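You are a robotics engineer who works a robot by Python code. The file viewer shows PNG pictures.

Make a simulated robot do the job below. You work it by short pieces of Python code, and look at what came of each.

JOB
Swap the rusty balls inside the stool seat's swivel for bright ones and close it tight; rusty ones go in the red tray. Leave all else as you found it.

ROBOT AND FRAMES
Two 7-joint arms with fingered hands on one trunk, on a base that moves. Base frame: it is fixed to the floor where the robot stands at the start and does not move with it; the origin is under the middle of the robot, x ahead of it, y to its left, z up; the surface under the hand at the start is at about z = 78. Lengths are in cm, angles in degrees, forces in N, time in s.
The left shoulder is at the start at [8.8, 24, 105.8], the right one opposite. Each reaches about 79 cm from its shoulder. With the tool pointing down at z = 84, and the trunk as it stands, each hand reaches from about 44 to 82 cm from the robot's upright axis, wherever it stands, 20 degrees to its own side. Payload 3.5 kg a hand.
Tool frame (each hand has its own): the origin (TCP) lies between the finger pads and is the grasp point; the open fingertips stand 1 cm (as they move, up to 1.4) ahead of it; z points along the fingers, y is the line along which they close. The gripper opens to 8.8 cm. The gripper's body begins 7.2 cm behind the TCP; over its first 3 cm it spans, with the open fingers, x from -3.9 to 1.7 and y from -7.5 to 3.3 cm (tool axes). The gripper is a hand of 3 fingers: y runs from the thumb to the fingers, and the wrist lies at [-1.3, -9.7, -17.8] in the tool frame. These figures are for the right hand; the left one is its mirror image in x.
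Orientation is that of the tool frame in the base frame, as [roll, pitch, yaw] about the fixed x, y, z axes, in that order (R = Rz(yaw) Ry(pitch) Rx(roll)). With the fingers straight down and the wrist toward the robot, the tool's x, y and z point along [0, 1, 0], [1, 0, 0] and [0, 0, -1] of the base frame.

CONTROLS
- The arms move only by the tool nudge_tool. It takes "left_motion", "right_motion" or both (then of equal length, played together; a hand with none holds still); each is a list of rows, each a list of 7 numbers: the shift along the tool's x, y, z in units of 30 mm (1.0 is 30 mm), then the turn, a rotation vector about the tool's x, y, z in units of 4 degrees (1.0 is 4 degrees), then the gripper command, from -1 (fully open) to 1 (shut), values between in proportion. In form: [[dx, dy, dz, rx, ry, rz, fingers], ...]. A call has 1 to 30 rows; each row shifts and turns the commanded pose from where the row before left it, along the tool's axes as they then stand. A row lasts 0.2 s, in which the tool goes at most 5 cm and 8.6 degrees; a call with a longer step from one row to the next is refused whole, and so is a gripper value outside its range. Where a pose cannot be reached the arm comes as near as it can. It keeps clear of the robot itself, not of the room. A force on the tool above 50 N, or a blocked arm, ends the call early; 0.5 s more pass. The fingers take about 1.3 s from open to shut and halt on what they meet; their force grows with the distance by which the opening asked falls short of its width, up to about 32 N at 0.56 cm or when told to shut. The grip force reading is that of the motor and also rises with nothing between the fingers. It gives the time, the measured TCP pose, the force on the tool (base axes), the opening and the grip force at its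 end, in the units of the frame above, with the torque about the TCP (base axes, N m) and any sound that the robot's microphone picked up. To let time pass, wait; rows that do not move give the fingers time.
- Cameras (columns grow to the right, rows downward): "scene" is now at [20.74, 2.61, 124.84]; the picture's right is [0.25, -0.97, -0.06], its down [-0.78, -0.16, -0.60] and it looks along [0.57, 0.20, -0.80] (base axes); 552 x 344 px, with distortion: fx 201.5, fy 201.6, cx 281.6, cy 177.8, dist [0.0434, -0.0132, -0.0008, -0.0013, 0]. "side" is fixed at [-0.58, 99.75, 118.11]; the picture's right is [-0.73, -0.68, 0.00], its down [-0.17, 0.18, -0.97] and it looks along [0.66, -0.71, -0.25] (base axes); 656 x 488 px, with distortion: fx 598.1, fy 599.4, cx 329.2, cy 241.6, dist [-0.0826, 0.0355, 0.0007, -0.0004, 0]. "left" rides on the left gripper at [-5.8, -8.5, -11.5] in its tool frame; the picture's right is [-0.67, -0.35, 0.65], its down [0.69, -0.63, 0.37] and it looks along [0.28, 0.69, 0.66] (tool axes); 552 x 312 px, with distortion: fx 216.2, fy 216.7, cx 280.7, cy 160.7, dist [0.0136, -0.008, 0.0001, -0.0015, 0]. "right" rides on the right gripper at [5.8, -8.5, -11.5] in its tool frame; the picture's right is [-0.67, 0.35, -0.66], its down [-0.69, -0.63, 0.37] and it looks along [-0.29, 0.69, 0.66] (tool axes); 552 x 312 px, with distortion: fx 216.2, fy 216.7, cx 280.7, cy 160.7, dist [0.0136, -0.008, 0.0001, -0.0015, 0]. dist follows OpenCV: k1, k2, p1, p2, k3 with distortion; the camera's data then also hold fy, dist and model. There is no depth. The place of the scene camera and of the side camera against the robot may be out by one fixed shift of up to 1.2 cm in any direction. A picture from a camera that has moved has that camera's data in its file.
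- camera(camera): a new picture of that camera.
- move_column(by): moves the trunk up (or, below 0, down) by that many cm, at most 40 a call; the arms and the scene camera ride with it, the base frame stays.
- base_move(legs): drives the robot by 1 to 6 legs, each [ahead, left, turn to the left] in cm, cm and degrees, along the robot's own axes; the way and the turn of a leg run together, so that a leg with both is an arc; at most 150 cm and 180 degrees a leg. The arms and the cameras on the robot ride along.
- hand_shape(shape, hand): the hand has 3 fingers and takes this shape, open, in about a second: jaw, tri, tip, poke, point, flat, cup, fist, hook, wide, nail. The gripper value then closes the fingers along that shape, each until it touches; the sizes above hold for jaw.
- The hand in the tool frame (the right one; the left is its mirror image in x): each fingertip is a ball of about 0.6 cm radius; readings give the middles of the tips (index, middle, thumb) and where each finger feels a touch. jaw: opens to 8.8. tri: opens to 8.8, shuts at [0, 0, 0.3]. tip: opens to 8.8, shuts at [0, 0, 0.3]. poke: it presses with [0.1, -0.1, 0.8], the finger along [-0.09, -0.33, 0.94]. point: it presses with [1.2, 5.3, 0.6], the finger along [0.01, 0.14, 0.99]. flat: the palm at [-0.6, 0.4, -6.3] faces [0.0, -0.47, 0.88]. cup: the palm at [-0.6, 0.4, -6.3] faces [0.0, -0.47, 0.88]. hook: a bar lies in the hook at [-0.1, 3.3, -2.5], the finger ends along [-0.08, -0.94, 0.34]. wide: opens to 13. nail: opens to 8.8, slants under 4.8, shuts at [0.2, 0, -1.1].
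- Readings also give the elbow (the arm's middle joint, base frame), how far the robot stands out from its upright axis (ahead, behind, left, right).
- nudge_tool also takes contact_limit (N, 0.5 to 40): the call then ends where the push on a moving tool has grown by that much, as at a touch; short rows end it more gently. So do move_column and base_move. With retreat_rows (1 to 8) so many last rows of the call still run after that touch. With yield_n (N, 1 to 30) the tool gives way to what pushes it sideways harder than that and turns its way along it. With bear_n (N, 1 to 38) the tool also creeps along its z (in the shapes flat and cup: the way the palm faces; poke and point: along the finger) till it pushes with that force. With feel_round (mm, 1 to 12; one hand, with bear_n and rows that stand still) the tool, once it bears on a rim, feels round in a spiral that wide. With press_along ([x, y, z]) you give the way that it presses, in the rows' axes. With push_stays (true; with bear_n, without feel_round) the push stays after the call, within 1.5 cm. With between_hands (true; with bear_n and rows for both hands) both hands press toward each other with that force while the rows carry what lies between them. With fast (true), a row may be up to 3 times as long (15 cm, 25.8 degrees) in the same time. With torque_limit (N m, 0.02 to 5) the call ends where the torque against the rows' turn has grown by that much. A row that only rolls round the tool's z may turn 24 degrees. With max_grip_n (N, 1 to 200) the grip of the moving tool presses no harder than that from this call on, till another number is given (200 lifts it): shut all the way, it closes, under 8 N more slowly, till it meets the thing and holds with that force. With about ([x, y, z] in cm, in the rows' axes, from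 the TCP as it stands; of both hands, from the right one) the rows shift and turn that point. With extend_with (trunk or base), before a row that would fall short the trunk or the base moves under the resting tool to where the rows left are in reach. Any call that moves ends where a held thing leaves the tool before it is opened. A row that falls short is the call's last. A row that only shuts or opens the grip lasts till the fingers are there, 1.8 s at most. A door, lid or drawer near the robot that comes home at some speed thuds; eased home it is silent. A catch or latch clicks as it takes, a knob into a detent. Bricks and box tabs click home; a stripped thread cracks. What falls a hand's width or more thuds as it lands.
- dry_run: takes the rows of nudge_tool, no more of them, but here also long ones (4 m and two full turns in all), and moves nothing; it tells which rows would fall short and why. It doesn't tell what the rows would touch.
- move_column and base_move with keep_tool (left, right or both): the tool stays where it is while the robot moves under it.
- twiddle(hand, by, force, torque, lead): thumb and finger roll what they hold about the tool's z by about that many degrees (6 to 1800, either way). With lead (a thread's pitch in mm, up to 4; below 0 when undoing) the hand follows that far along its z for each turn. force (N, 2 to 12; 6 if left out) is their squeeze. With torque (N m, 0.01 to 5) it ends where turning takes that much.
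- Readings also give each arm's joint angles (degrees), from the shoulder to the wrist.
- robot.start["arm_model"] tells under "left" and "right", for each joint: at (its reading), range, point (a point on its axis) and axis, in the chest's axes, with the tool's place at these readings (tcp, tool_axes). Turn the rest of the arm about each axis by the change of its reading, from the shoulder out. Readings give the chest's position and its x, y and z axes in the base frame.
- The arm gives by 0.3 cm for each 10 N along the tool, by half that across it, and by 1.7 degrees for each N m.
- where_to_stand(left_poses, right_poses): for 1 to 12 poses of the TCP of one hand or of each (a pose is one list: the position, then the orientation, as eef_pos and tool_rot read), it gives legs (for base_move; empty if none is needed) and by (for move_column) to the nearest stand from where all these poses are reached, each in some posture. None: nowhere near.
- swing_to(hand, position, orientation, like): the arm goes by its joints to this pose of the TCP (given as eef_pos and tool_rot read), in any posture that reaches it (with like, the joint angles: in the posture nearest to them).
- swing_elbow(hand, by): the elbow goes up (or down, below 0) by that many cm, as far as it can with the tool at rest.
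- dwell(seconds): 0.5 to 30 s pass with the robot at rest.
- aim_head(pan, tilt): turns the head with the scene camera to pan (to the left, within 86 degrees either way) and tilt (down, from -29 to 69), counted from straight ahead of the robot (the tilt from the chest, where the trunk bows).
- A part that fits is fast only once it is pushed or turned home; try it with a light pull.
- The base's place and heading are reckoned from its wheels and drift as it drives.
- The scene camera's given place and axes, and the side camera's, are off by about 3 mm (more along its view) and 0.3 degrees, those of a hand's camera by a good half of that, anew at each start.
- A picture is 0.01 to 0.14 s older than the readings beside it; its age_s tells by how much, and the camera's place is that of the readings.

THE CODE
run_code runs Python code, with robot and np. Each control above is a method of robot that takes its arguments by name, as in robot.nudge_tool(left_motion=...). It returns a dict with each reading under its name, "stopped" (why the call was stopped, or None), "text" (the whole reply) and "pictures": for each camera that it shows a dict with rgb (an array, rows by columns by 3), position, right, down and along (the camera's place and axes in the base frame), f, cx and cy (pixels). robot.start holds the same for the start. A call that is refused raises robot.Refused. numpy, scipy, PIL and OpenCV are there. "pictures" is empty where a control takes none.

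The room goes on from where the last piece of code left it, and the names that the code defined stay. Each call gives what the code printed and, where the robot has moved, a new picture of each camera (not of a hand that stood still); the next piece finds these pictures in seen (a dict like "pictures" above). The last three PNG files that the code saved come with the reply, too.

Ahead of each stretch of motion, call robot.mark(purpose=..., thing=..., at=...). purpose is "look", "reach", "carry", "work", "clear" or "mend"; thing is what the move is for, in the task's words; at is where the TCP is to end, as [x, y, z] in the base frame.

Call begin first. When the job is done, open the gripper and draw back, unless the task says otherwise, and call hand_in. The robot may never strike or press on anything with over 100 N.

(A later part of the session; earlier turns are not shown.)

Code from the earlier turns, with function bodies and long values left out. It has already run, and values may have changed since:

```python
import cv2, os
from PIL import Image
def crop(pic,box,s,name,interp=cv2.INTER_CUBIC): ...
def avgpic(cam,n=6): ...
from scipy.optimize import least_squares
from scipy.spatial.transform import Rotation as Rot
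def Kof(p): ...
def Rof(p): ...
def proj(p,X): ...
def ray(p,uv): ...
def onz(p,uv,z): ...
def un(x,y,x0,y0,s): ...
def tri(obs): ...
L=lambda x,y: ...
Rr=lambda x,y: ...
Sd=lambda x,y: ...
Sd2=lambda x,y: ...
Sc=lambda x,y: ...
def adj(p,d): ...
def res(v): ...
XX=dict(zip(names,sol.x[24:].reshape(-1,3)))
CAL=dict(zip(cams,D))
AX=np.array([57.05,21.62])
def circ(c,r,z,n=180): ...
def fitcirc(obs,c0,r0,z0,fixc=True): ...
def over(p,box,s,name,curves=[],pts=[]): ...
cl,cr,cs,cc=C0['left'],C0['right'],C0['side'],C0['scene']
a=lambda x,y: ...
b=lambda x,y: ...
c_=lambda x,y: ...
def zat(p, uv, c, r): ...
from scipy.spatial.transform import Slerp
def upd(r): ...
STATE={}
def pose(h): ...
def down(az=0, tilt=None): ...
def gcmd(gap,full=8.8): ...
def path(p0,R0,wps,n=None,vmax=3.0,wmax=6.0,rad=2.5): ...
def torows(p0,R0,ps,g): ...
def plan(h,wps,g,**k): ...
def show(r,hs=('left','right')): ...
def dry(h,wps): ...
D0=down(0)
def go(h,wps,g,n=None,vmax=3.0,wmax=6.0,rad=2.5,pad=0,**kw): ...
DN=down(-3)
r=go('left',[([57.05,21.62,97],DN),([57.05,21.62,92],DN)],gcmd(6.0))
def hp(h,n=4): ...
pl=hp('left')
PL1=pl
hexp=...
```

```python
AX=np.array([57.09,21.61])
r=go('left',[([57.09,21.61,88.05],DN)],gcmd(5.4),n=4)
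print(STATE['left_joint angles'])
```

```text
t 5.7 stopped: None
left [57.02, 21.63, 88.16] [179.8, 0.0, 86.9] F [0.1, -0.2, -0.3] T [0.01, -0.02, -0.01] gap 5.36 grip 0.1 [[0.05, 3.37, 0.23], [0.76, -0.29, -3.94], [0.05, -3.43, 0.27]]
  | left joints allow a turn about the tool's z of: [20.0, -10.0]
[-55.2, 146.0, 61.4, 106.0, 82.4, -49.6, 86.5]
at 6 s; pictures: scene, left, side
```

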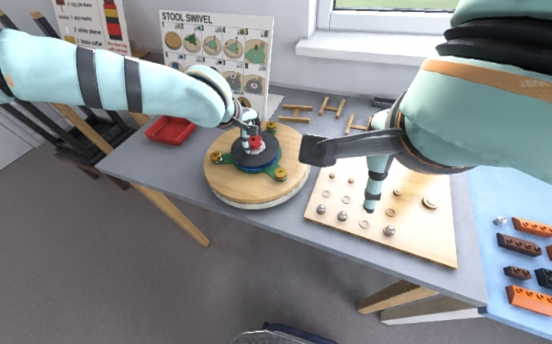

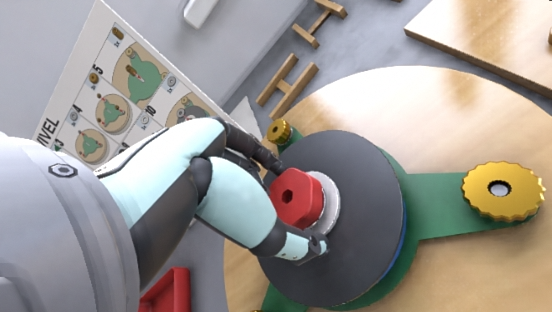

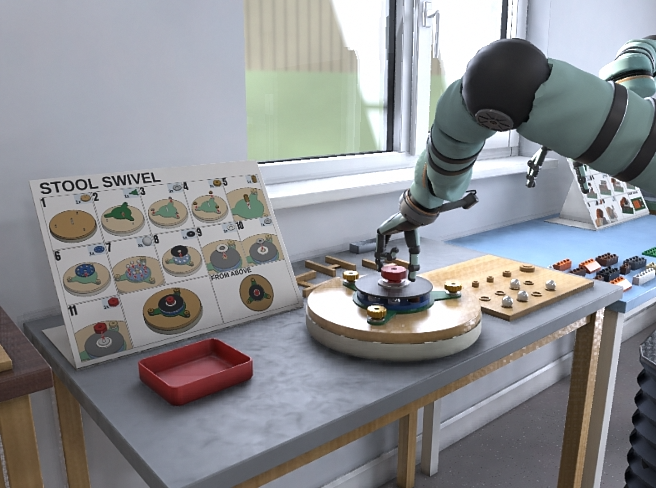

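```python
AM=robot.start['arm_model']
def chest():
    return np.array(STATE['chest position']),np.array(STATE['chest axes']).T
def fk(h,q,ch=None):
    m=AM[h]; cp,cR=ch or chest()
    R=np.eye(3); t=np.zeros(3); pts=[]
    for i in range(7):
        ax=np.array(m['axis'][i]); ax=ax/np.linalg.norm(ax); pt=np.array(m['point'][i])
        pts.append(cp+cR@(R@pt+t))
        Ri=Rot.from_rotvec(ax*np.radians(q[i]-m['at'][i])).as_matrix()
        t=t+R@(pt-Ri@pt); R=R@Ri
    return cp+cR@(R@np.array(m['tcp'])+t),Rot.from_matrix(cR@R@np.array(m['tool_axes']).T),np.array(pts)
p,R,pts=fk('left',STATE['left_joint angles']); print(p,R.as_euler('xyz',degrees=True),pts[3],STATE['left_elbow'])
def ik(h,p,R,q0,fix=None,bounds=True):
    rg=np.array(AM[h]['range'])
    def f(q):
        a,b,pts=fk(h,q); e=np.r_[a-p,np.degrees((R.inv()*b).as_rotvec())*.3,(q-q0)*1e-3]
        if fix is not None: e=np.r_[e,pts[3][2]-fix]
        return e
    s=least_squares(f,np.clip(q0,rg[:,0]+1e-3,rg[:,1]-1e-3),bounds=(rg[:,0],rg[:,1]) if bounds else (-np.inf,np.inf))
    return s.x,np.linalg.norm(s.fun[:6])
q=np.array(STATE['left_joint angles'])
for ez in np.arange(120,90,-2.):
    q,e=ik('left',np.array([57.05,21.6,88.1]),DN,q,fix=ez)
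    print(ez,q.round(0),round(e,2),fk('left',q)[2][3])
```

```text
[56.58 21.53 88.33] [179.66  -0.07  86.83] [ 28.4   41.41 118.57] [28.41, 41.45, 118.82]
120.0 [-51. 147.  55. 106.  82. -44.  86.] 0.53 [ 28.24  40.81 119.7 ]
118.0 [-57. 146.  64. 104.  83. -50.  85.] 0.0 [ 28.67  41.44 118.  ]
116.0 [-65. 144.  74. 104.  82. -56.  84.] 0.0 [ 28.62  42.58 116.  ]
114.0 [-66. 145.  74. 104.  82. -56.  84.] 0.25 [ 28.79  42.48 115.81]
112.0 [-66. 145.  74. 103.  82. -56.  85.] 0.54 [ 28.98  42.27 115.77]
110.0 [-66. 146.  74. 103.  82. -56.  85.] 0.84 [ 29.2   42.03 115.73]
108.0 [-66. 147.  73. 102.  82. -56.  85.] 1.16 [ 29.43  41.77 115.68]
106.0 [-66. 147.  73. 102.  82. -56.  85.] 1.36 [ 29.52  41.67 115.65]
104.0 [-66. 147.  72. 102.  81. -55.  85.] 1.5 [ 29.52  41.68 115.63]
102.0 [-66. 147.  72. 102.  80. -54.  86.] 1.66 [ 29.52  41.69 115.62]
100.0 [-66. 147.  72. 102.  79. -54.  86.] 1.82 [ 29.52  41.7  115.6 ]
98.0 [-66. 147.  71. 102.  79. -53.  86.] 1.99 [ 29.51  41.71 115.58]
96.0 [-66. 147.  71. 102.  78. -52.  87.] 2.16 [ 29.51  41.72 115.56]
94.0 [-66. 147.  70. 102.  77. -51.  87.] 2.34 [ 29.51  41.73 115.54]
92.0 [-66. 147.  70. 102.  76. -51.  87.] 2.53 [ 29.51  41.74 115.52]
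at 6 s; pictures: none, as the robot has not moved
```

```python
rng=np.random.default_rng(0)
def branches(h,p,R,N=60):
    rg=np.array(AM[h]['range']); out=[]
    for i in range(N):
        q0=rng.uniform(rg[:,0]*.8,rg[:,1]*.8); q0[3]=100
        q,e=ik(h,np.array(p,float),R,q0)
        if e<0.05: out.append((q,fk(h,q)[2][3],np.min(np.minimum(q-rg[:,0],rg[:,1]-q))))
    out.sort(key=lambda o:(np.sign(o[0][5]),o[0][0]))
    return out
for q,el,m in branches('left',[57.05,21.6,88.1],DN,50): print(q.round(0),el.round(0),round(m))
```

```text
[-66. 144.  74. 104.  82. -56.  84.] [ 29.  43. 116.] 0
[-55. 147.  60. 104.  83. -48.  85.] [ 29.  41. 119.] 0
[  49.   23.   -0.  112.   72. -138.   70.] [30. 32. 85.] 26
[  50.   19.    3.  112.   69. -141.   67.] [30. 30. 84.] 23
[  50.   13.    7.  112.   66. -143.   63.] [30. 27. 83.] 21
[  57.  -10.   27.  113.   39. -140.   34.] [30. 15. 85.] 13
[  57.   56.  -28.  113.   80. -108.   81.] [30. 44. 95.] 31
[  65.  -21.   41.  113.   20. -131.   14.] [30. 10. 88.] 2
[ 67.  66. -44. 113.  81. -93.  84.] [ 30.  46. 102.] 31
[  68.  -23.   45.  113.   16. -129.   10.] [30.  9. 89.] 0
[  68.  -23.   45.  113.   16. -129.   10.] [30.  9. 89.] 0
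[  68.  -23.   45.  113.   16. -129.   10.] [30.  9. 89.] 0
[  68.  -23.   45.  113.   16. -129.   10.] [30.  9. 89.] 0
[ 71.  69. -49. 114.  81. -90.  85.] [ 30.  46. 103.] 30
[ 71.  69. -50. 114.  81. -89.  85.] [ 30.  46. 103.] 30
[ 72.  70. -52. 114.  81. -88.  85.] [ 30.  46. 104.] 30
[ 75.  71. -56. 114.  81. -85.  85.] [ 30.  46. 105.] 30
[ 79.  72. -61. 114.  81. -82.  86.] [ 30.  46. 106.] 30
[ 80.  73. -62. 114.  81. -82.  86.] [ 30.  46. 107.] 30
[ 90.  75. -76. 114.  80. -74.  88.] [ 30.  46. 110.] 30
[109.  76. -99. 114.  78. -62.  90.] [ 31.  45. 115.] 30
[ 113.   75. -105.  114.   78.  -59.   91.] [ 31.  44. 116.] 30
[ 118.   74. -111.  114.   77.  -56.   92.] [ 31.  43. 118.] 30
[135. -23. 135. 113. -38. -72. -57.] [ 31.   1. 113.] 0
[ 143.   60. -147.  113.   69.  -31.  103.] [ 31.  36. 126.] 0
[143. -15. 147. 113. -44. -61. -67.] [ 31.   3. 118.] 0
[  60.   59.  -32.  113. -164.  103. -163.] [30. 45. 97.] 0
[  63.   62.  -37.  113. -160.   99. -158.] [30. 45. 99.] 4
[ 68. -23.  45. 113. 104. 128.  98.] [30.  9. 89.] 0
[  76.   71.  -57.  114. -148.   84. -143.] [ 30.  46. 105.] 16
[  82.   73.  -65.  114. -145.   80. -139.] [ 30.  46. 107.] 19
[  97.   76.  -84.  114. -139.   70. -130.] [ 30.  46. 112.] 25
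[ 111.   76. -102.  114. -135.   61. -122.] [ 31.  44. 116.] 29
[ 120.   74. -114.  114. -132.   54. -116.] [ 31.  43. 118.] 30
[ 132.   69. -131.  114. -129.   44. -107.] [ 31.  41. 122.] 16
[ 143.   60. -147.  113. -127.   31.  -93.] [ 31.  36. 126.] 0
[143. -15. 147. 113. 104.  61.  80.] [ 31.   3. 118.] 0
at 6 s; pictures: none, as the robot has not moved
```

```python
PRE={c:adj(avgpic(c,3),CAL[c]) for c in ['side','left']}
robot.mark(purpose='work',thing='red nut of the swivel (unscrew)',at=[57.05,21.62,88.3])
r=upd(robot.twiddle(hand='left',by=-360,force=9,lead=-1.5)); show(r,('left',))
ps=adj(avgpic('side',3),CAL['side']); pl=hp('left')
A=over(PRE['side'],(365,250,425,305),12,None); B=over(ps,(365,250,425,305),12,None)
Image.fromarray(np.hstack([A,B])).save('a.png')
A=over(PRE['left'],(250,110,400,280),5,None,[],[XX['yfar']]); B=over(pl,(250,110,400,280),5,None,[],[XX['yfar']])
Image.fromarray(np.hstack([A,B])).save('b.png')
```

```text
t 9.4 stopped: the wrist has no room to roll
left [56.99, 21.63, 88.17] [179.8, 0.1, 87.1] F [0.3, -0.1, 1.1] T [-0.02, -0.01, 0.04] gap 3.76 grip 9.4 [[0.03, 2.8, 0.29], [0.79, -0.18, -4.95], [-0.01, -2.22, 0.21]]
  | left_mean force: [0.23, -0.34, 0.07] | left_touch: [[0.0, 2.4, 0.24], -, [0.05, -1.82, 0.19]] | right_mean force: [-0.18, 0.03, -0.04] | fingers rolled: 0.0 | strokes: 0 | stopped: the wrist has no room to roll
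at 9 s; pictures: scene, left, side, a.png, b.png
```

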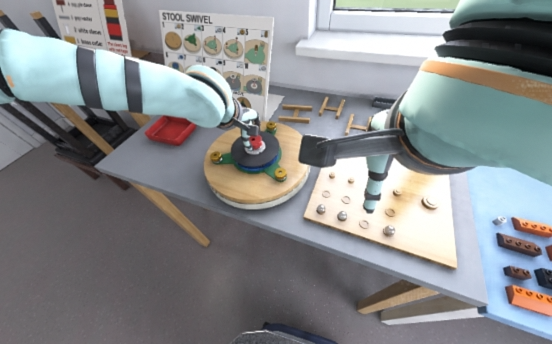

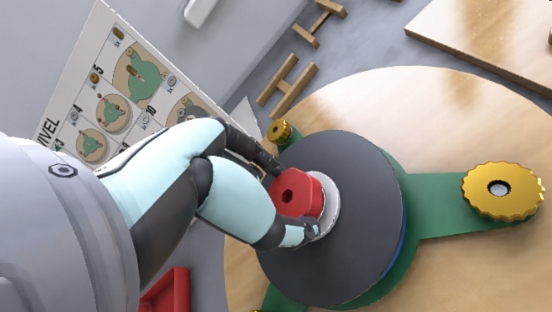

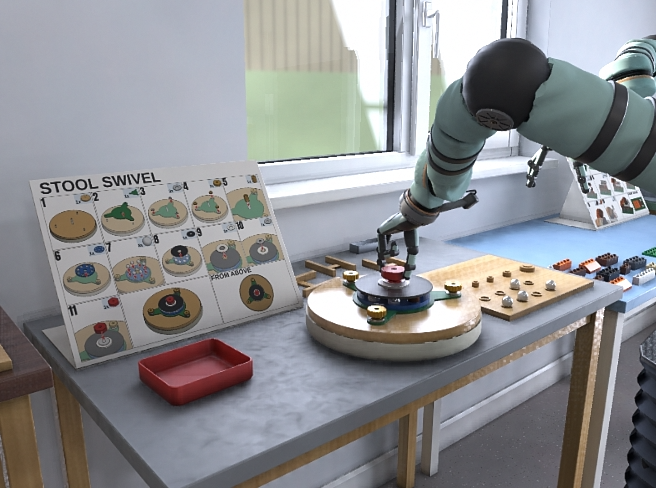

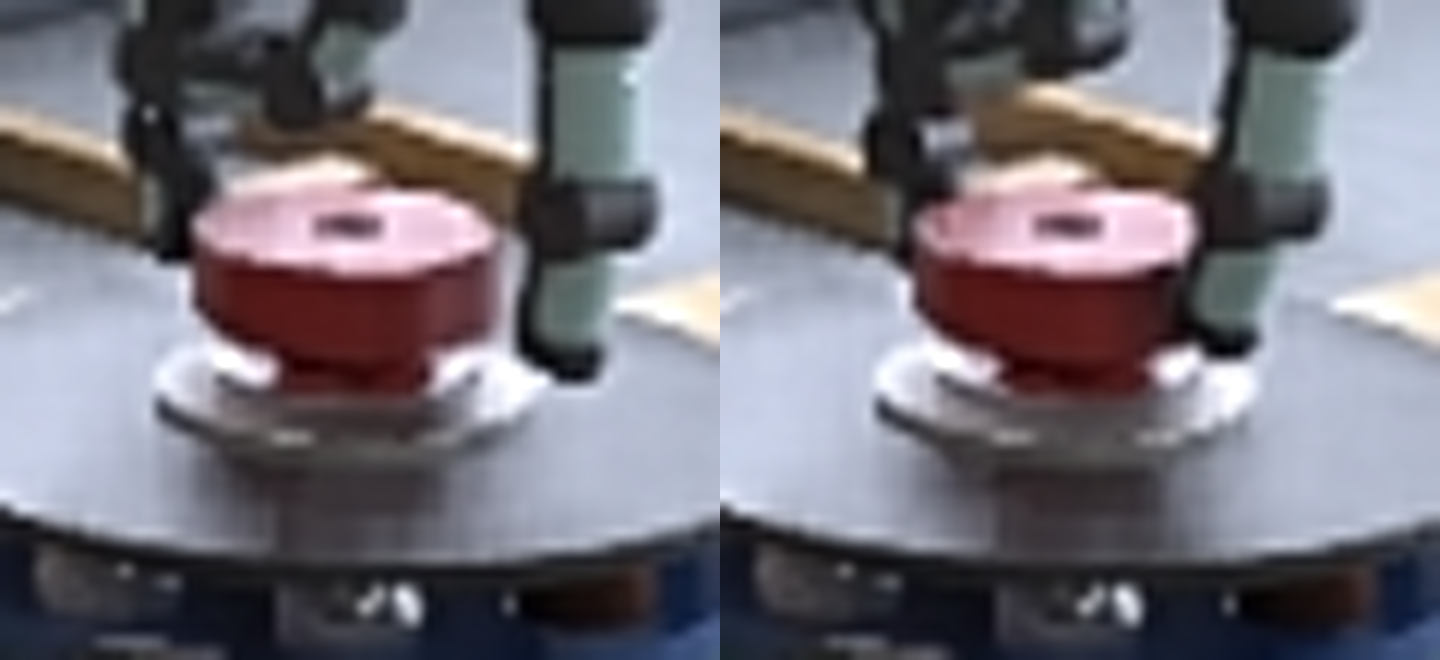

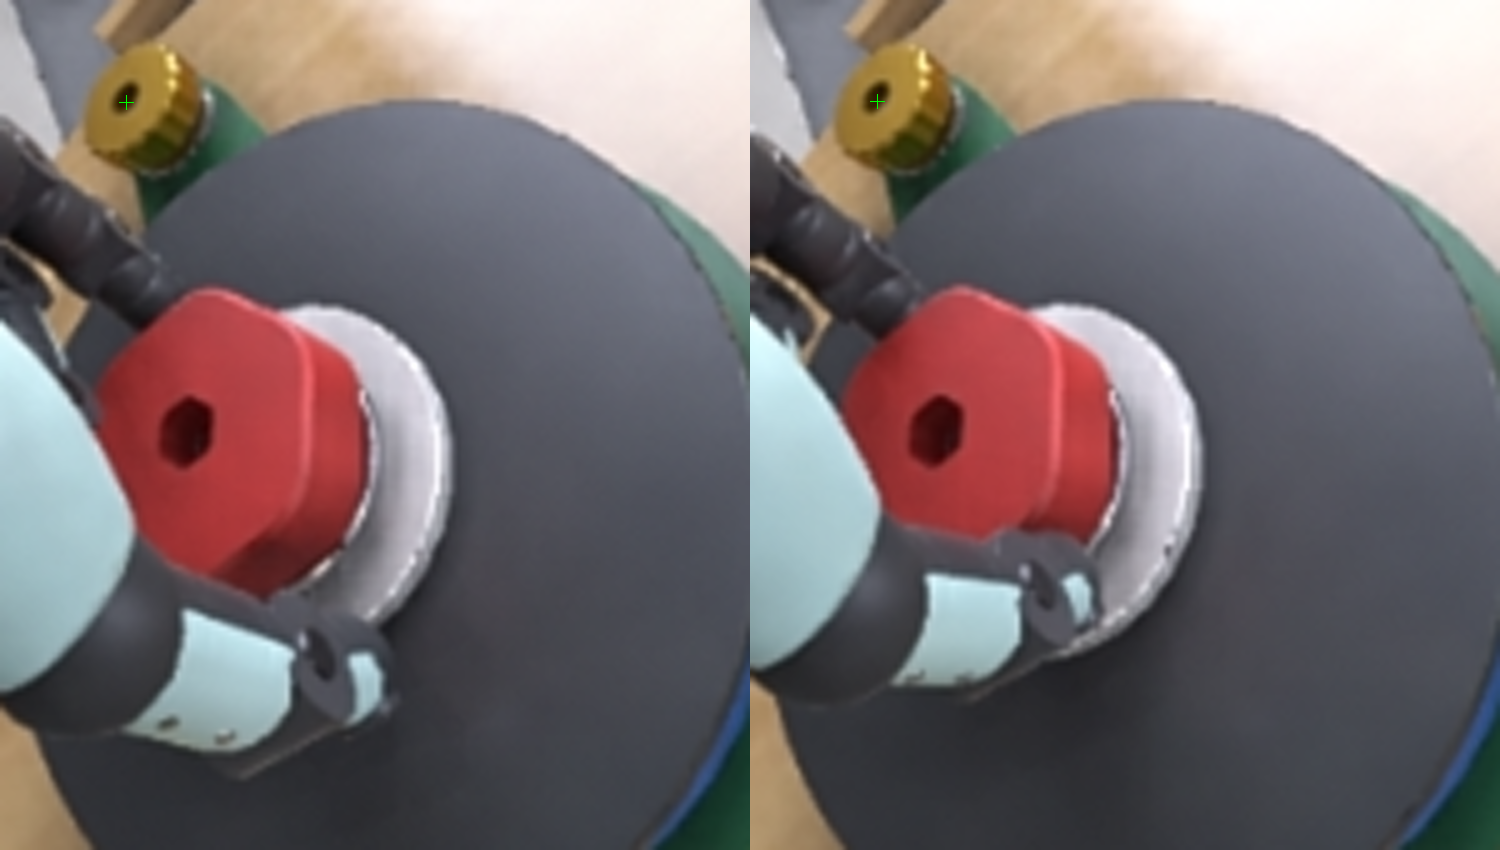

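```python
P0=np.array([57.15,21.6,88.1])
for ez in (98,104,110,116):
    qs,e=ik('left',P0,DN,np.array([75,71,-56,114,81,-85,85.]),fix=ez)
    line=[]
    for sg in (1,-1):
        q=qs.copy(); last=0
        for a in range(10,200,10):
            q,e=ik('left',P0,down(-3+sg*a),q)
            if e>0.05: break
            last=a
        line.append(sg*last)
    print(ez,qs.round(0),line)
for zz in (96,100):
  Pz=np.array([57.15,21.6,zz])
  qa,e=ik('left',Pz,DN,np.array(STATE['left_joint angles'])); print('from',qa.round(0),e)
  for ez in (108,114,120,124):
    qb,e=ik('left',Pz,DN,np.array([75,71,-56,114,81,-85,85.]),fix=ez)
    tr=np.array([fk('left',qa+(qb-qa)*t)[0] for t in np.linspace(0,1,21)])
    print(zz,ez,qb.round(0),round(e,2),tr.min(0),tr.max(0))
```

```text
98 [  61.   60.  -34.  113.   81. -101.   82.] [100, -130]
104 [ 73.  70. -52. 113.  81. -88.  85.] [100, -130]
110 [ 90.  75. -75. 114.  80. -74.  87.] [100, -130]
116 [ 112.   75. -103.  114.   78.  -60.   90.] [100, -130]
from [-48. 143.  66. 103. 100. -58.  76.] 0.00020172155206473185
96 108 [ 82.  72. -50. 112.  94. -96.  85.] 0.0 [52.48 21.6  95.23] [ 57.5   46.46 104.6 ]
96 114 [101.  78. -75. 113.  94. -80.  84.] 0.0 [53.25 21.6  95.32] [ 57.55  45.9  104.61]
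96 120 [ 124.   78. -105.  113.   93.  -64.   83.] 0.0 [53.8  21.6  94.61] [ 57.63  45.89 104.42]
96 124 [ 139.   74. -125.  112.   94.  -53.   82.] 0.0 [54.18 21.28 93.42] [ 57.73  45.82 104.12]
from [-45. 142.  69. 100. 107. -64.  72.] 0.00026534683891106547
100 108 [  83.   70.  -42.  110.  101. -106.   86.] 0.0 [51.8  21.6  98.79] [ 57.28  46.29 108.01]
100 114 [100.  77. -66. 110. 101. -89.  83.] 0.0 [52.75 21.6  99.15] [ 57.34  45.31 107.99]
100 120 [123.  79. -97. 111. 101. -72.  80.] 0.0 [53.43 21.6  98.68] [ 57.49  45.24 107.87]
100 124 [ 139.   76. -118.  110.  102.  -61.   78.] 0.0 [53.84 21.6  97.68] [ 57.82  45.18 107.65]
at 9 s; pictures: none, as the robot has not moved
```

```python
robot.mark(purpose='mend',thing='red nut of the swivel (arm posture with room to turn)',at=[57.15,21.6,95])
rows=[[0,0,0,0,0,0,gcmd(5.8)]]+plan('left',[([57.05,21.6,96],DN)],gcmd(5.8),n=4)
r=upd(robot.nudge_tool(left_motion=rows)); show(r,('left',))
try:
    r=upd(robot.swing_to(hand='left',position=[57.15,21.6,95],orientation=[180,0,87],like=[88,74,-60,112,92,-88,85])); show(r,('left',))
except robot.Refused as e: print('refused',e)
print(STATE['left_joint angles'],STATE['left_elbow'])
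```

```text
t 11.7 stopped: None
left [57.01, 21.46, 95.88] [-179.5, -0.3, 86.9] F [0.4, -0.3, -0.6] T [0.0, 0.0, 0.01] gap 6.0 grip 0.0 [[-0.02, 3.49, 0.47], [0.83, -0.32, -3.99], [-0.04, -3.57, 0.28]]
  | left joints allow a turn about the tool's z of: [70.0, -20.0]
t 15.5 stopped: None
left [57.18, 21.45, 95.05] [-179.9, 0.2, 87.1] F [-1.1, -0.3, -0.6] T [-0.03, -0.01, 0.0] gap 6.0 grip 0.1 [[-0.02, 3.49, 0.47], [0.83, -0.32, -3.99], [-0.04, -3.57, 0.28]]
[88.4, 75.3, -59.7, 113.7, 93.0, -88.6, 85.5] [30.18, 46.13, 110.38]
at 15 s; pictures: scene, left, side
```

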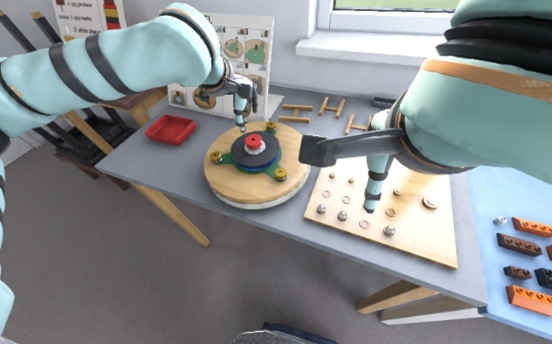

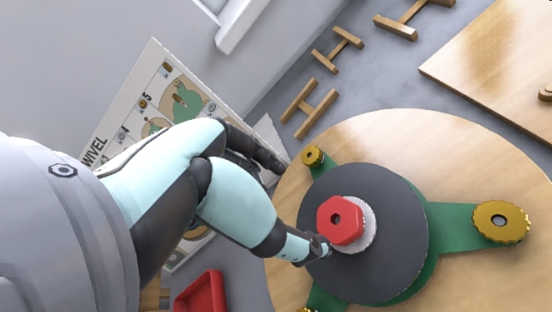

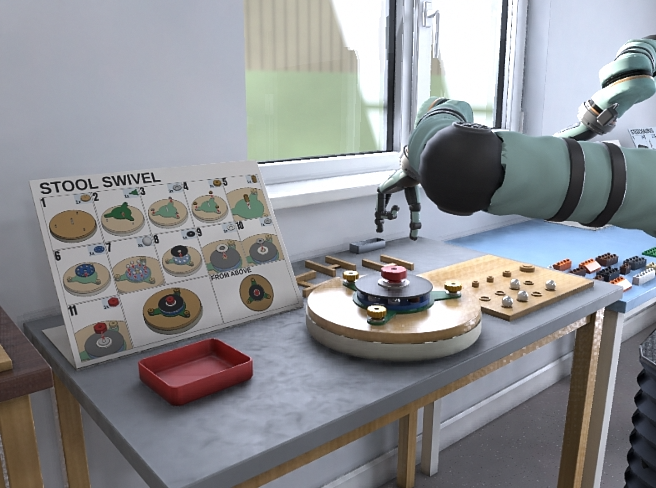

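```python
pl=hp('left'); PL2=pl
def blob(p,X,rad,test):
    uv=proj(p,X)[0]; s=8; x0,y0=int(uv[0])-rad,int(uv[1])-rad
    c=cv2.resize(np.ascontiguousarray(p['rgb'][y0:y0+2*rad+1,x0:x0+2*rad+1]),None,fx=s,fy=s,interpolation=cv2.INTER_CUBIC).astype(float)
    m=test(c).astype(np.uint8); n,lab,st,ce=cv2.connectedComponentsWithStats(m)
    k=1+np.argmin([np.linalg.norm(ce[i]-c.shape[0]/2)+(1e3 if st[i,4]<60 else 0) for i in range(1,n)])
    cn=max(cv2.findContours((lab==k).astype(np.uint8),cv2.RETR_EXTERNAL,cv2.CHAIN_APPROX_NONE)[0],key=len)
    e=cv2.fitEllipse(cv2.convexHull(cn)); return un(e[0][0],e[0][1],x0,y0,s)
for nm,p in (('first',PL1),('grip',PRE['left']),('now',PL2)):
    uv=blob(p,np.r_[AX,88.56],11,lambda c:c[...,0]<135); print(nm,np.round(uv,1),onz(p,uv,88.56))
over(pl,(290,140,440,312),7,'a.png',[circ(AX,6.55,85.87),circ(AX,2.72,86.25),circ(AX,0.49,88.56)],[XX['yfar']])
```

```text
first [317.9 211.3] [57.12 21.59 88.56]
grip [286.7 196.1] [57.14 21.58 88.56]
now [335.  218.5] [57.21 21.7  88.56]
at 15 s; pictures: a.png
```

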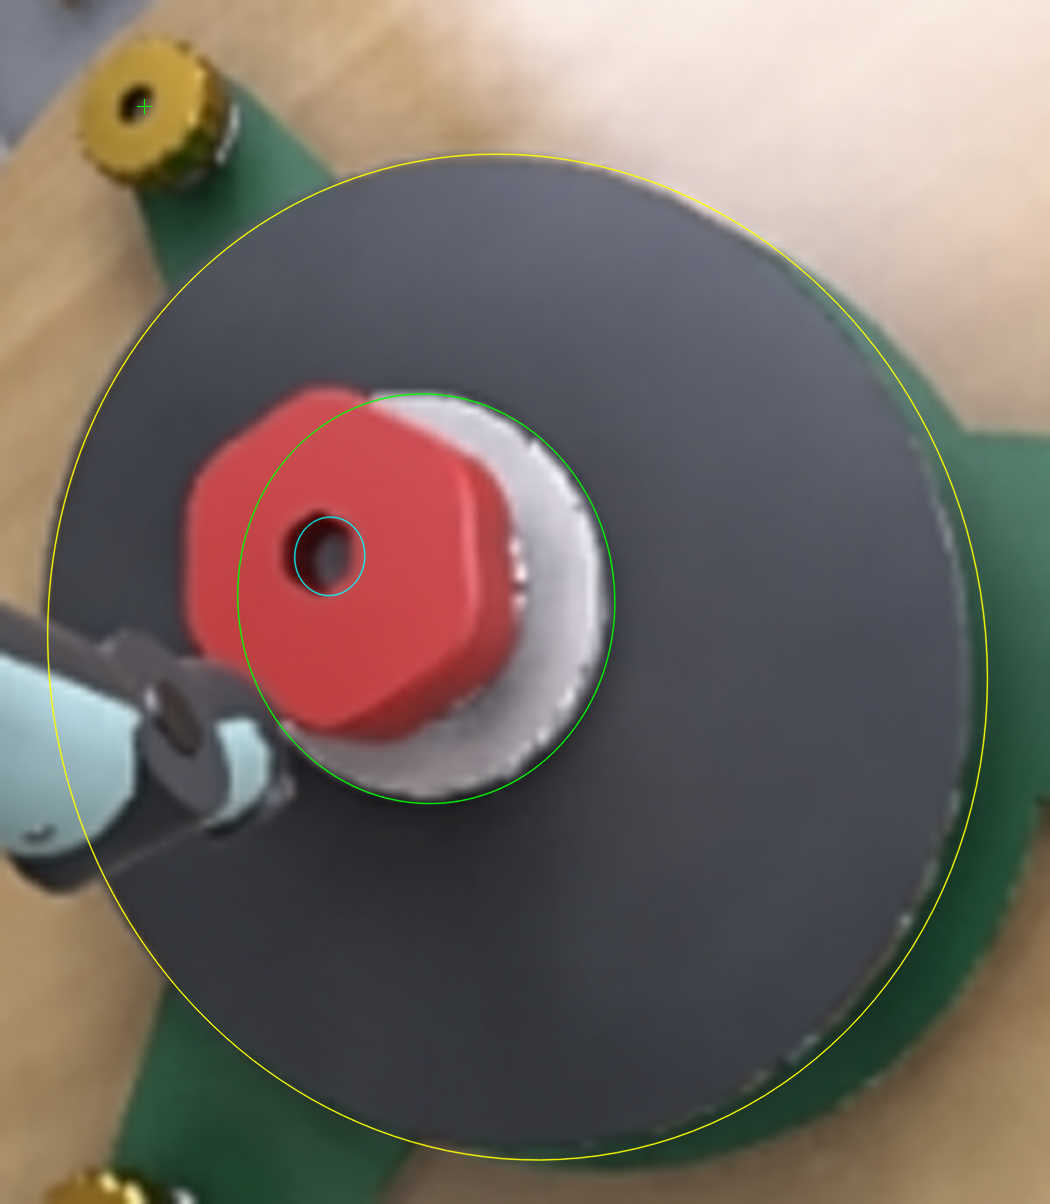

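```python
robot.mark(purpose='reach',thing='red nut of the swivel',at=[57.22,21.67,88.05])
r=go('left',[([57.22,21.67,88.05],DN)],gcmd(5.2),n=5)
PRE['left2']=hp('left')
p,R=pose('left')
if np.linalg.norm(p-[57.22,21.67,88.05])<0.35:
    robot.mark(purpose='work',thing='red nut of the swivel (unscrew)',at=[57.22,21.67,88.3])
    r=upd(robot.twiddle(hand='left',by=-360,force=10,lead=-1.5)); show(r,('left',))
ps=adj(avgpic('side',3),CAL['side']); pl=hp('left')
A=over(PRE['side'],(335,250,465,330),6,None); B=over(ps,(335,250,465,330),6,None)
Image.fromarray(np.hstack([A,B])).save('a.png')
A=over(PRE['left2'],(250,110,400,280),5,None,[],[XX['yfar']]); B=over(pl,(250,110,400,280),5,None,[],[XX['yfar']])
Image.fromarray(np.hstack([A,B])).save('b.png')
```

```text
t 17.0 stopped: None
left [57.3, 21.71, 87.96] [-180.0, 0.3, 86.9] F [-0.1, -0.7, 0.7] T [0.02, 0.02, 0.0] gap 5.17 grip 0.0 [[0.03, 3.23, 0.39], [0.73, -0.33, -4.06], [0.01, -3.24, 0.29]]
  | left joints allow a turn about the tool's z of: [130.0, -60.0]
t 64.5 stopped: None
left [57.18, 21.8, 88.33] [179.5, 0.5, 86.6] F [0.1, -0.1, -0.6] T [-0.02, -0.02, 0.06] gap 4.98 grip 0.1 [[0.07, 2.99, 0.42], [0.73, -0.33, -4.06], [0.0, -3.07, 0.28]]
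  | left_mean force: [0.33, 0.25, -0.12] | right_mean force: [0.03, 0.13, -0.03] | fingers rolled: -360.0 | strokes: 5
at 65 s; pictures: scene, left, side, a.png, b.png
```

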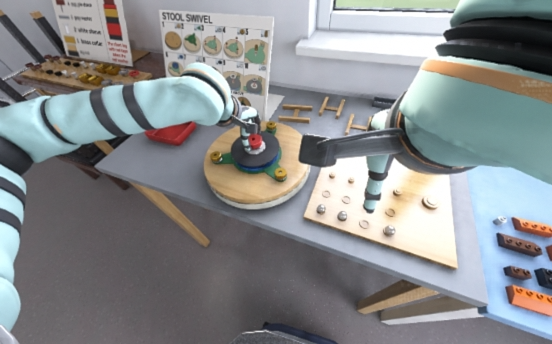

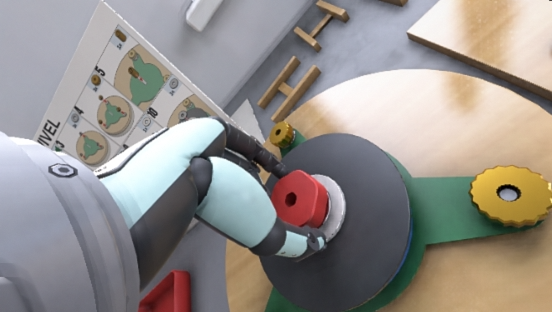

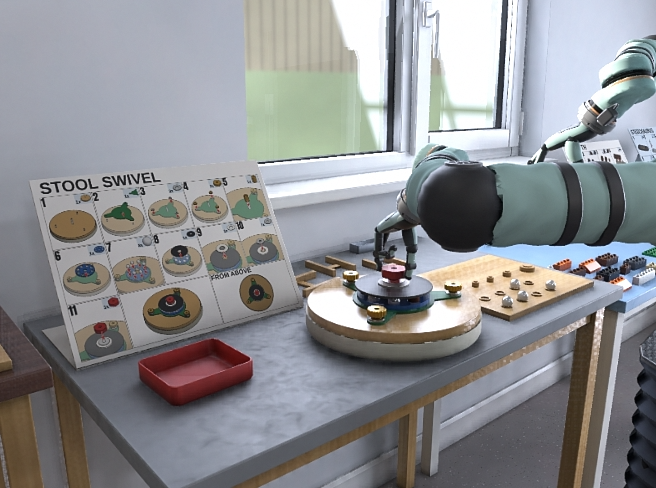

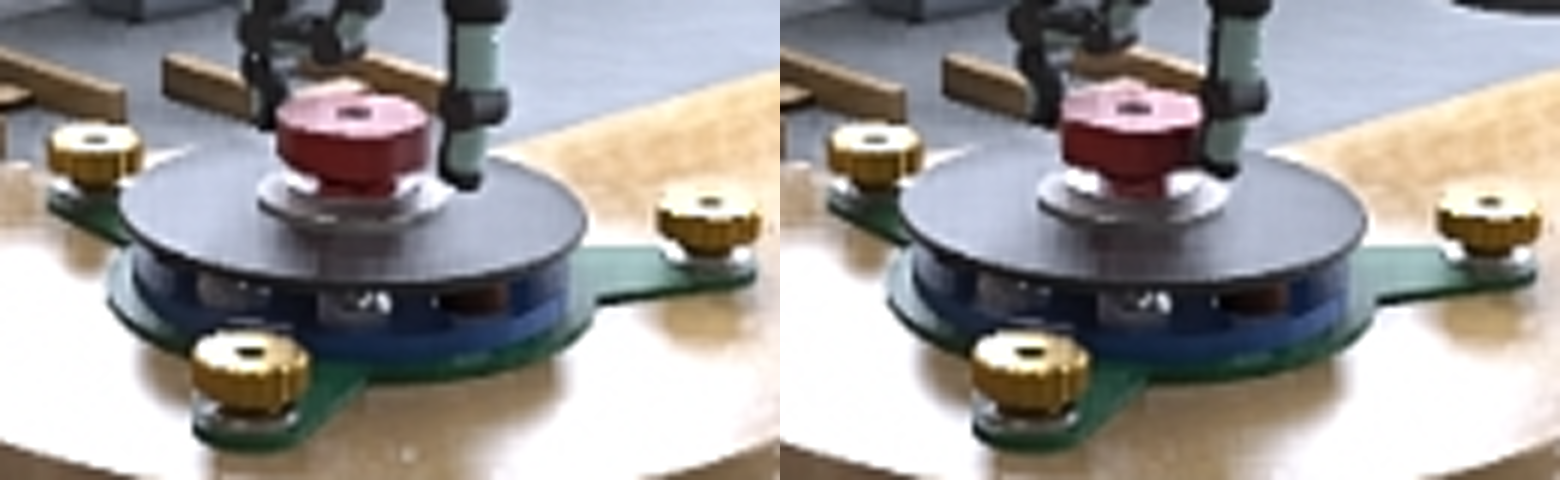

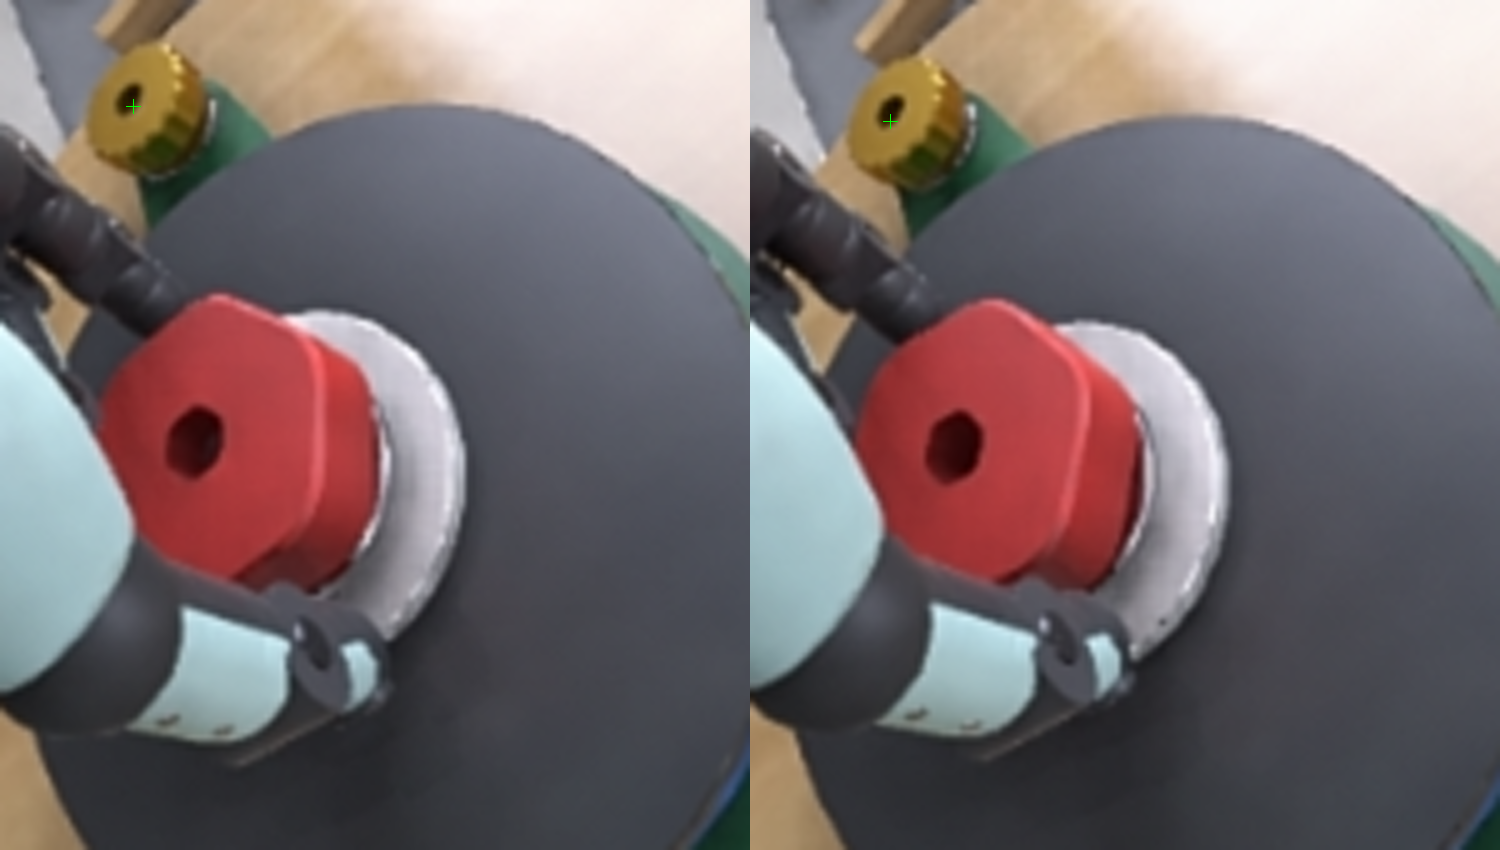

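```python
def darkc(p,uv,rx,ry):
    x0,y0=int(round(uv[0]))-rx,int(round(uv[1]))-ry
    g=p['rgb'][y0:y0+2*ry+1,x0:x0+2*rx+1].astype(float).mean(2)
    w=np.clip(np.percentile(g,60)-g-10,0,None); yy,xx=np.mgrid[:g.shape[0],:g.shape[1]]
    return np.array([x0+(w*xx).sum()/w.sum(),y0+(w*yy).sum()/w.sum()])
def sidecheck(p,zn=88.56):
    out={}
    for k in ['yfar','yright','yleft']: out[k]=darkc(p,proj(cs,XX[k])[0],4,2)-darkc(cs,proj(cs,XX[k])[0],4,2)
    out['nut']=darkc(p,proj(cs,np.r_[AX,zn])[0],5,2)-darkc(cs,proj(cs,XX['red'])[0],5,2)
    out['dz_px']=(proj(cs,np.r_[AX,89.56])-proj(cs,np.r_[AX,88.56]))[0]
    return out
print(sidecheck(ps,88.7))
# stud top from the look into the nut's hole
over(PL2,(320,205,350,235),30,'a.png',[circ([57.21,21.7],0.5,88.56),circ([57.21,21.7],0.4,88.2),circ([57.21,21.7],0.4,87.9)])
```

```text
{'yfar': array([-0.01,  0.01]), 'yright': array([-0.06, -0.06]), 'yleft': array([ 0.88, -0.13]), 'nut': array([ 0.04, -0.71]), 'dz_px': array([ 0.15, -5.71])}
at 65 s; pictures: a.png
```

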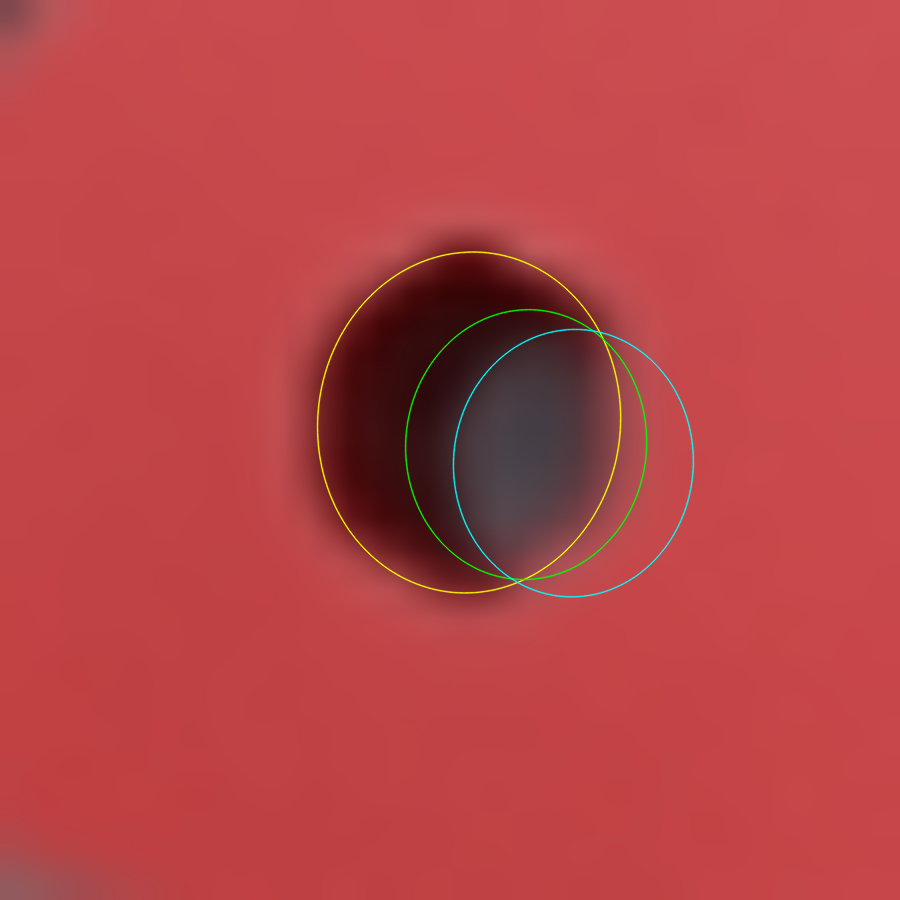

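```python
def azof(R): y=R.apply([0,1,0]); return np.degrees(np.arctan2(y[1],y[0]))
p,R=pose('left')
for a1,a2 in ((-128,52),(-115,65),(-100,80)):
    seq=list(np.linspace(-3,a1,7)[1:])+list(np.linspace(a1,a2,13)[1:])
    rows=torows(p,R,[(np.array([57.2,21.7,88.2]),down(a)) for a in seq],0)
    print(a1,a2,robot.dry_run(left_motion=rows)['text'])
q=np.array(STATE['left_joint angles'])
for a in list(range(-3,-130,-25))+list(range(-128,70,30)):
    q,e=ik('left',np.array([57.2,21.7,88.2]),down(a),q); pts=fk('left',q)[2]; print(a,q.round(0),pts[3].round(0),pts[5].round(0),pts[6].round(0))
def hexang(p,c,z):
    # orientation of the nut's corners from its red outline on the top face's far side
    best=[]
    im=p['rgb'].astype(float); red=((im[...,0]>1.5*im[...,1])&(im[...,0]>70)).astype(np.float32); red=cv2.GaussianBlur(red,(0,0),0.6)
    v=p['position'][:2]-c; a0=np.degrees(np.arctan2(-v[1],-v[0]))
    A=np.arange(a0-110,a0+110,2.); Rr_=[]
    for a in A:
        rr=np.arange(1.5,2.8,0.01); X=np.stack([c[0]+rr*np.cos(np.radians(a)),c[1]+rr*np.sin(np.radians(a)),np.full(len(rr),z)],1)
        uv=proj(p,X).astype(np.float32); val=cv2.remap(red,uv[None,:,0],uv[None,:,1],cv2.INTER_LINEAR)[0]
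        Rr_.append(rr[np.argmax(val<0.5)])
    return A,np.array(Rr_)
A,rr=hexang(pl,np.array([57.2,21.7]),88.68); print(np.c_[A,rr][::3].T)
```

```text
-128 52 every row is in reach
left fingertips at the last pose, as now bent (base frame): [[59.1, 24.0, 87.8], [56.6, 21.8, 92.2], [55.4, 19.2, 87.9]]
-115 65 every row is in reach
left fingertips at the last pose, as now bent (base frame): [[58.6, 24.4, 87.8], [56.5, 21.7, 92.2], [56.0, 18.8, 87.9]]
-100 80 every row is in reach
left fingertips at the last pose, as now bent (base frame): [[57.8, 24.6, 87.8], [56.6, 21.5, 92.2], [56.8, 18.6, 87.9]]
-3 [ 79.  72. -60. 114.  81. -83.  86.] [ 30.  46. 106.] [ 48.  23. 106.] [ 51.  23. 102.]
-28 [ 73.  74. -54. 109.  91. -67.  46.] [ 29.  48. 105.] [ 49.  27. 106.] [ 52.  26. 102.]
-53 [ 68.  71. -46.  99. 111. -70.   7.] [ 29.  47. 103.] [ 52.  30. 106.] [ 54.  28. 102.]
-78 [ 69.  64. -42.  87. 130. -87. -20.] [ 31.  45. 102.] [ 56.  31. 106.] [ 57.  28. 102.]
-103 [  75.   57.  -44.   73.  146. -108.  -37.] [ 34.  42. 102.] [ 61.  31. 106.] [ 60.  28. 102.]
-128 [  82.   50.  -50.   60.  160. -131.  -48.] [ 37.  38. 103.] [ 64.  29. 106.] [ 62.  26. 102.]
-128 [  82.   50.  -50.   60.  160. -131.  -48.] [ 37.  38. 103.] [ 64.  29. 106.] [ 62.  26. 102.]
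-98 [  74.   58.  -43.   76.  143. -104.  -35.] [ 34.  42. 102.] [ 60.  31. 106.] [ 59.  28. 102.]
-68 [ 67.  66. -41.  92. 123. -80. -10.] [ 30.  46. 102.] [ 55.  31. 106.] [ 56.  28. 102.]
-38 [ 65.  70. -41. 105.  98. -73.  30.] [ 29.  47. 102.] [ 50.  29. 106.] [ 53.  27. 102.]
-8 [ 67.  68. -45. 113.  82. -88.  77.] [ 30.  46. 102.] [ 48.  24. 106.] [ 51.  24. 102.]
22 [  77.   63.  -55.  113.   86. -113.  121.] [ 33.  44. 104.] [ 48.  19. 106.] [ 51.  20. 102.]
52 [  92.   59.  -73.  105.  105. -130.  163.] [ 36.  40. 108.] [ 50.  15. 106.] [ 52.  17. 102.]
[[-79.66 -73.66 -67.66 -61.66 -55.66 -49.66 -43.66 -37.66 -31.66 -25.66 -19.66 -13.66  -7.66  -1.66   4.34  10.34  16.34  22.34  28.34  34.34  40.34
   46.34  52.34  58.34  64.34  70.34  76.34  82.34  88.34  94.34 100.34 106.34 112.34 118.34 124.34 130.34 136.34]
 [  2.37   2.35   2.36   2.38   2.42   2.38   2.33   2.24   2.2    2.14   2.14   2.16   2.15   2.19   2.21   2.17   2.13   2.07   2.03   2.     1.84
    1.68   1.54   1.5    1.5    1.5    1.5    1.5    1.5    1.5    1.5    1.5    1.5    1.5    1.5    1.5    1.5 ]]
at 65 s; pictures: scene, side
```

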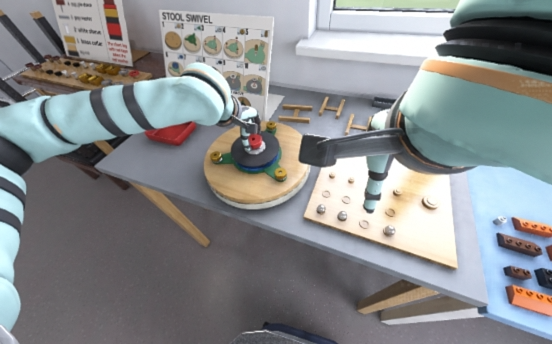

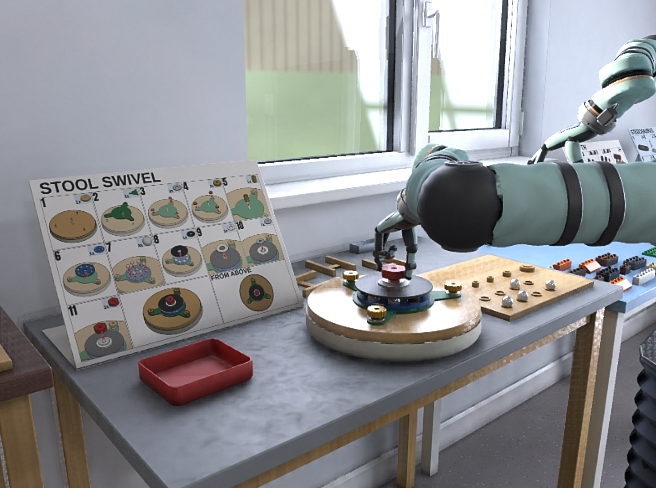

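```python
NC=np.array([57.21,21.70]); ZN=88.05+0.125
def ease(n):
    w=np.ones(n)
    if n>=6: w[0]=w[-1]=0.35; w[1]=w[-2]=0.75
    elif n>=3: w[0]=w[-1]=0.6
    return np.cumsum(w)/w.sum()
def rollrows(h,c,a1,g,step,z0=None):
    """roll about the vertical through c to heading a1; the first row takes up what is off"""
    p,R=pose(h); a0=azof(R); n=max(2,int(np.ceil(abs(a1-a0)/step+1.8)))
    z0=p[2] if z0 is None else z0
    first=torows(p,R,[(np.r_[c[:2],z0],down(a0))],g)
    u=np.r_[0,ease(n)]
    return first,[[0,0,0,0,0,float(-(a1-a0)*(u[i+1]-u[i])/4),g] for i in range(n)]
def wind(a1,z,gap=5.6):
    first,rows=rollrows('left',NC,a1,gcmd(gap),21,z0=z)
    r=upd(robot.nudge_tool(left_motion=first+rows)); return r
def brief(r,h='left'):
    p,R=pose(h); ft=r[h+'_fingertips']
    print('t',r['time'],r['stopped'],p,'az %.1f'%azof(R),r[h+'_tool_rot'][:2],'F',r[h+'_wrist_force'],'T',r[h+'_ft_torque'],'gap',r[h+'_finger_gap'],'grip',r[h+'_grasp_force'],'tips',ft[0],ft[2],[ (k,v) for k,v in r.items() if k in (h+'_mean force','sound','heard')])
def undo(a1):
    first,rows=rollrows('left',NC,a1,1,15)
    r=upd(robot.nudge_tool(left_motion=[[0,0,0,0,0,0,1]]+rows+[[0,0,0,0,0,0,1]]*2,max_grip_n=12,bear_n=2.5,press_along=[0,0,-1])); return r
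r=wind(-82,ZN); brief(r)
r=undo(58); brief(r); show(r,('left',))
ps=adj(avgpic('side',3),CAL['side']); print(sidecheck(ps,88.75))
over(ps,(335,240,465,330),8,'a.png')
```

```text
t 66.3 None [57.26 21.62 88.06] az -82.1 [180.0, 0.0] F [-0.1, -0.3, -0.2] T [0.02, 0.0, 0.03] gap 5.77 grip 0.0 tips [0.04, 3.44, 0.39] [0.03, -3.49, 0.26] []
t 70.8 None [57.23 21.92 88.33] az 58.5 [180.0, 0.4] F [-3.2, 3.8, -2.4] T [0.0, 0.01, -0.03] gap 3.45 grip 12.6 tips [0.04, 2.32, 0.39] [-0.02, -2.6, 0.33] [('left_mean force', [-1.73, 4.63, -1.77])]
t 70.8 stopped: None
left [57.23, 21.92, 88.33] [180.0, 0.4, 148.5] F [-3.2, 3.8, -2.4] T [0.0, 0.01, -0.03] gap 3.45 grip 12.6 [[0.04, 2.32, 0.39], [0.7, -0.21, -4.85], [-0.02, -2.6, 0.33]]
  | left_mean force: [-1.73, 4.63, -1.77] | left_touch: [[0.06, 1.94, 0.41], -, [-0.18, -2.16, 0.21]] | right_mean force: [-0.13, 0.27, -0.1] | left joints allow a turn about the tool's z of: [190.0, 0.0]
{'yfar': array([0.02, 0.03]), 'yright': array([ 0.03, -0.05]), 'yleft': array([ 0.81, -0.07]), 'nut': array([ 0.01, -0.96]), 'dz_px': array([ 0.15, -5.71])}
at 71 s; pictures: scene, left, side, a.png
```

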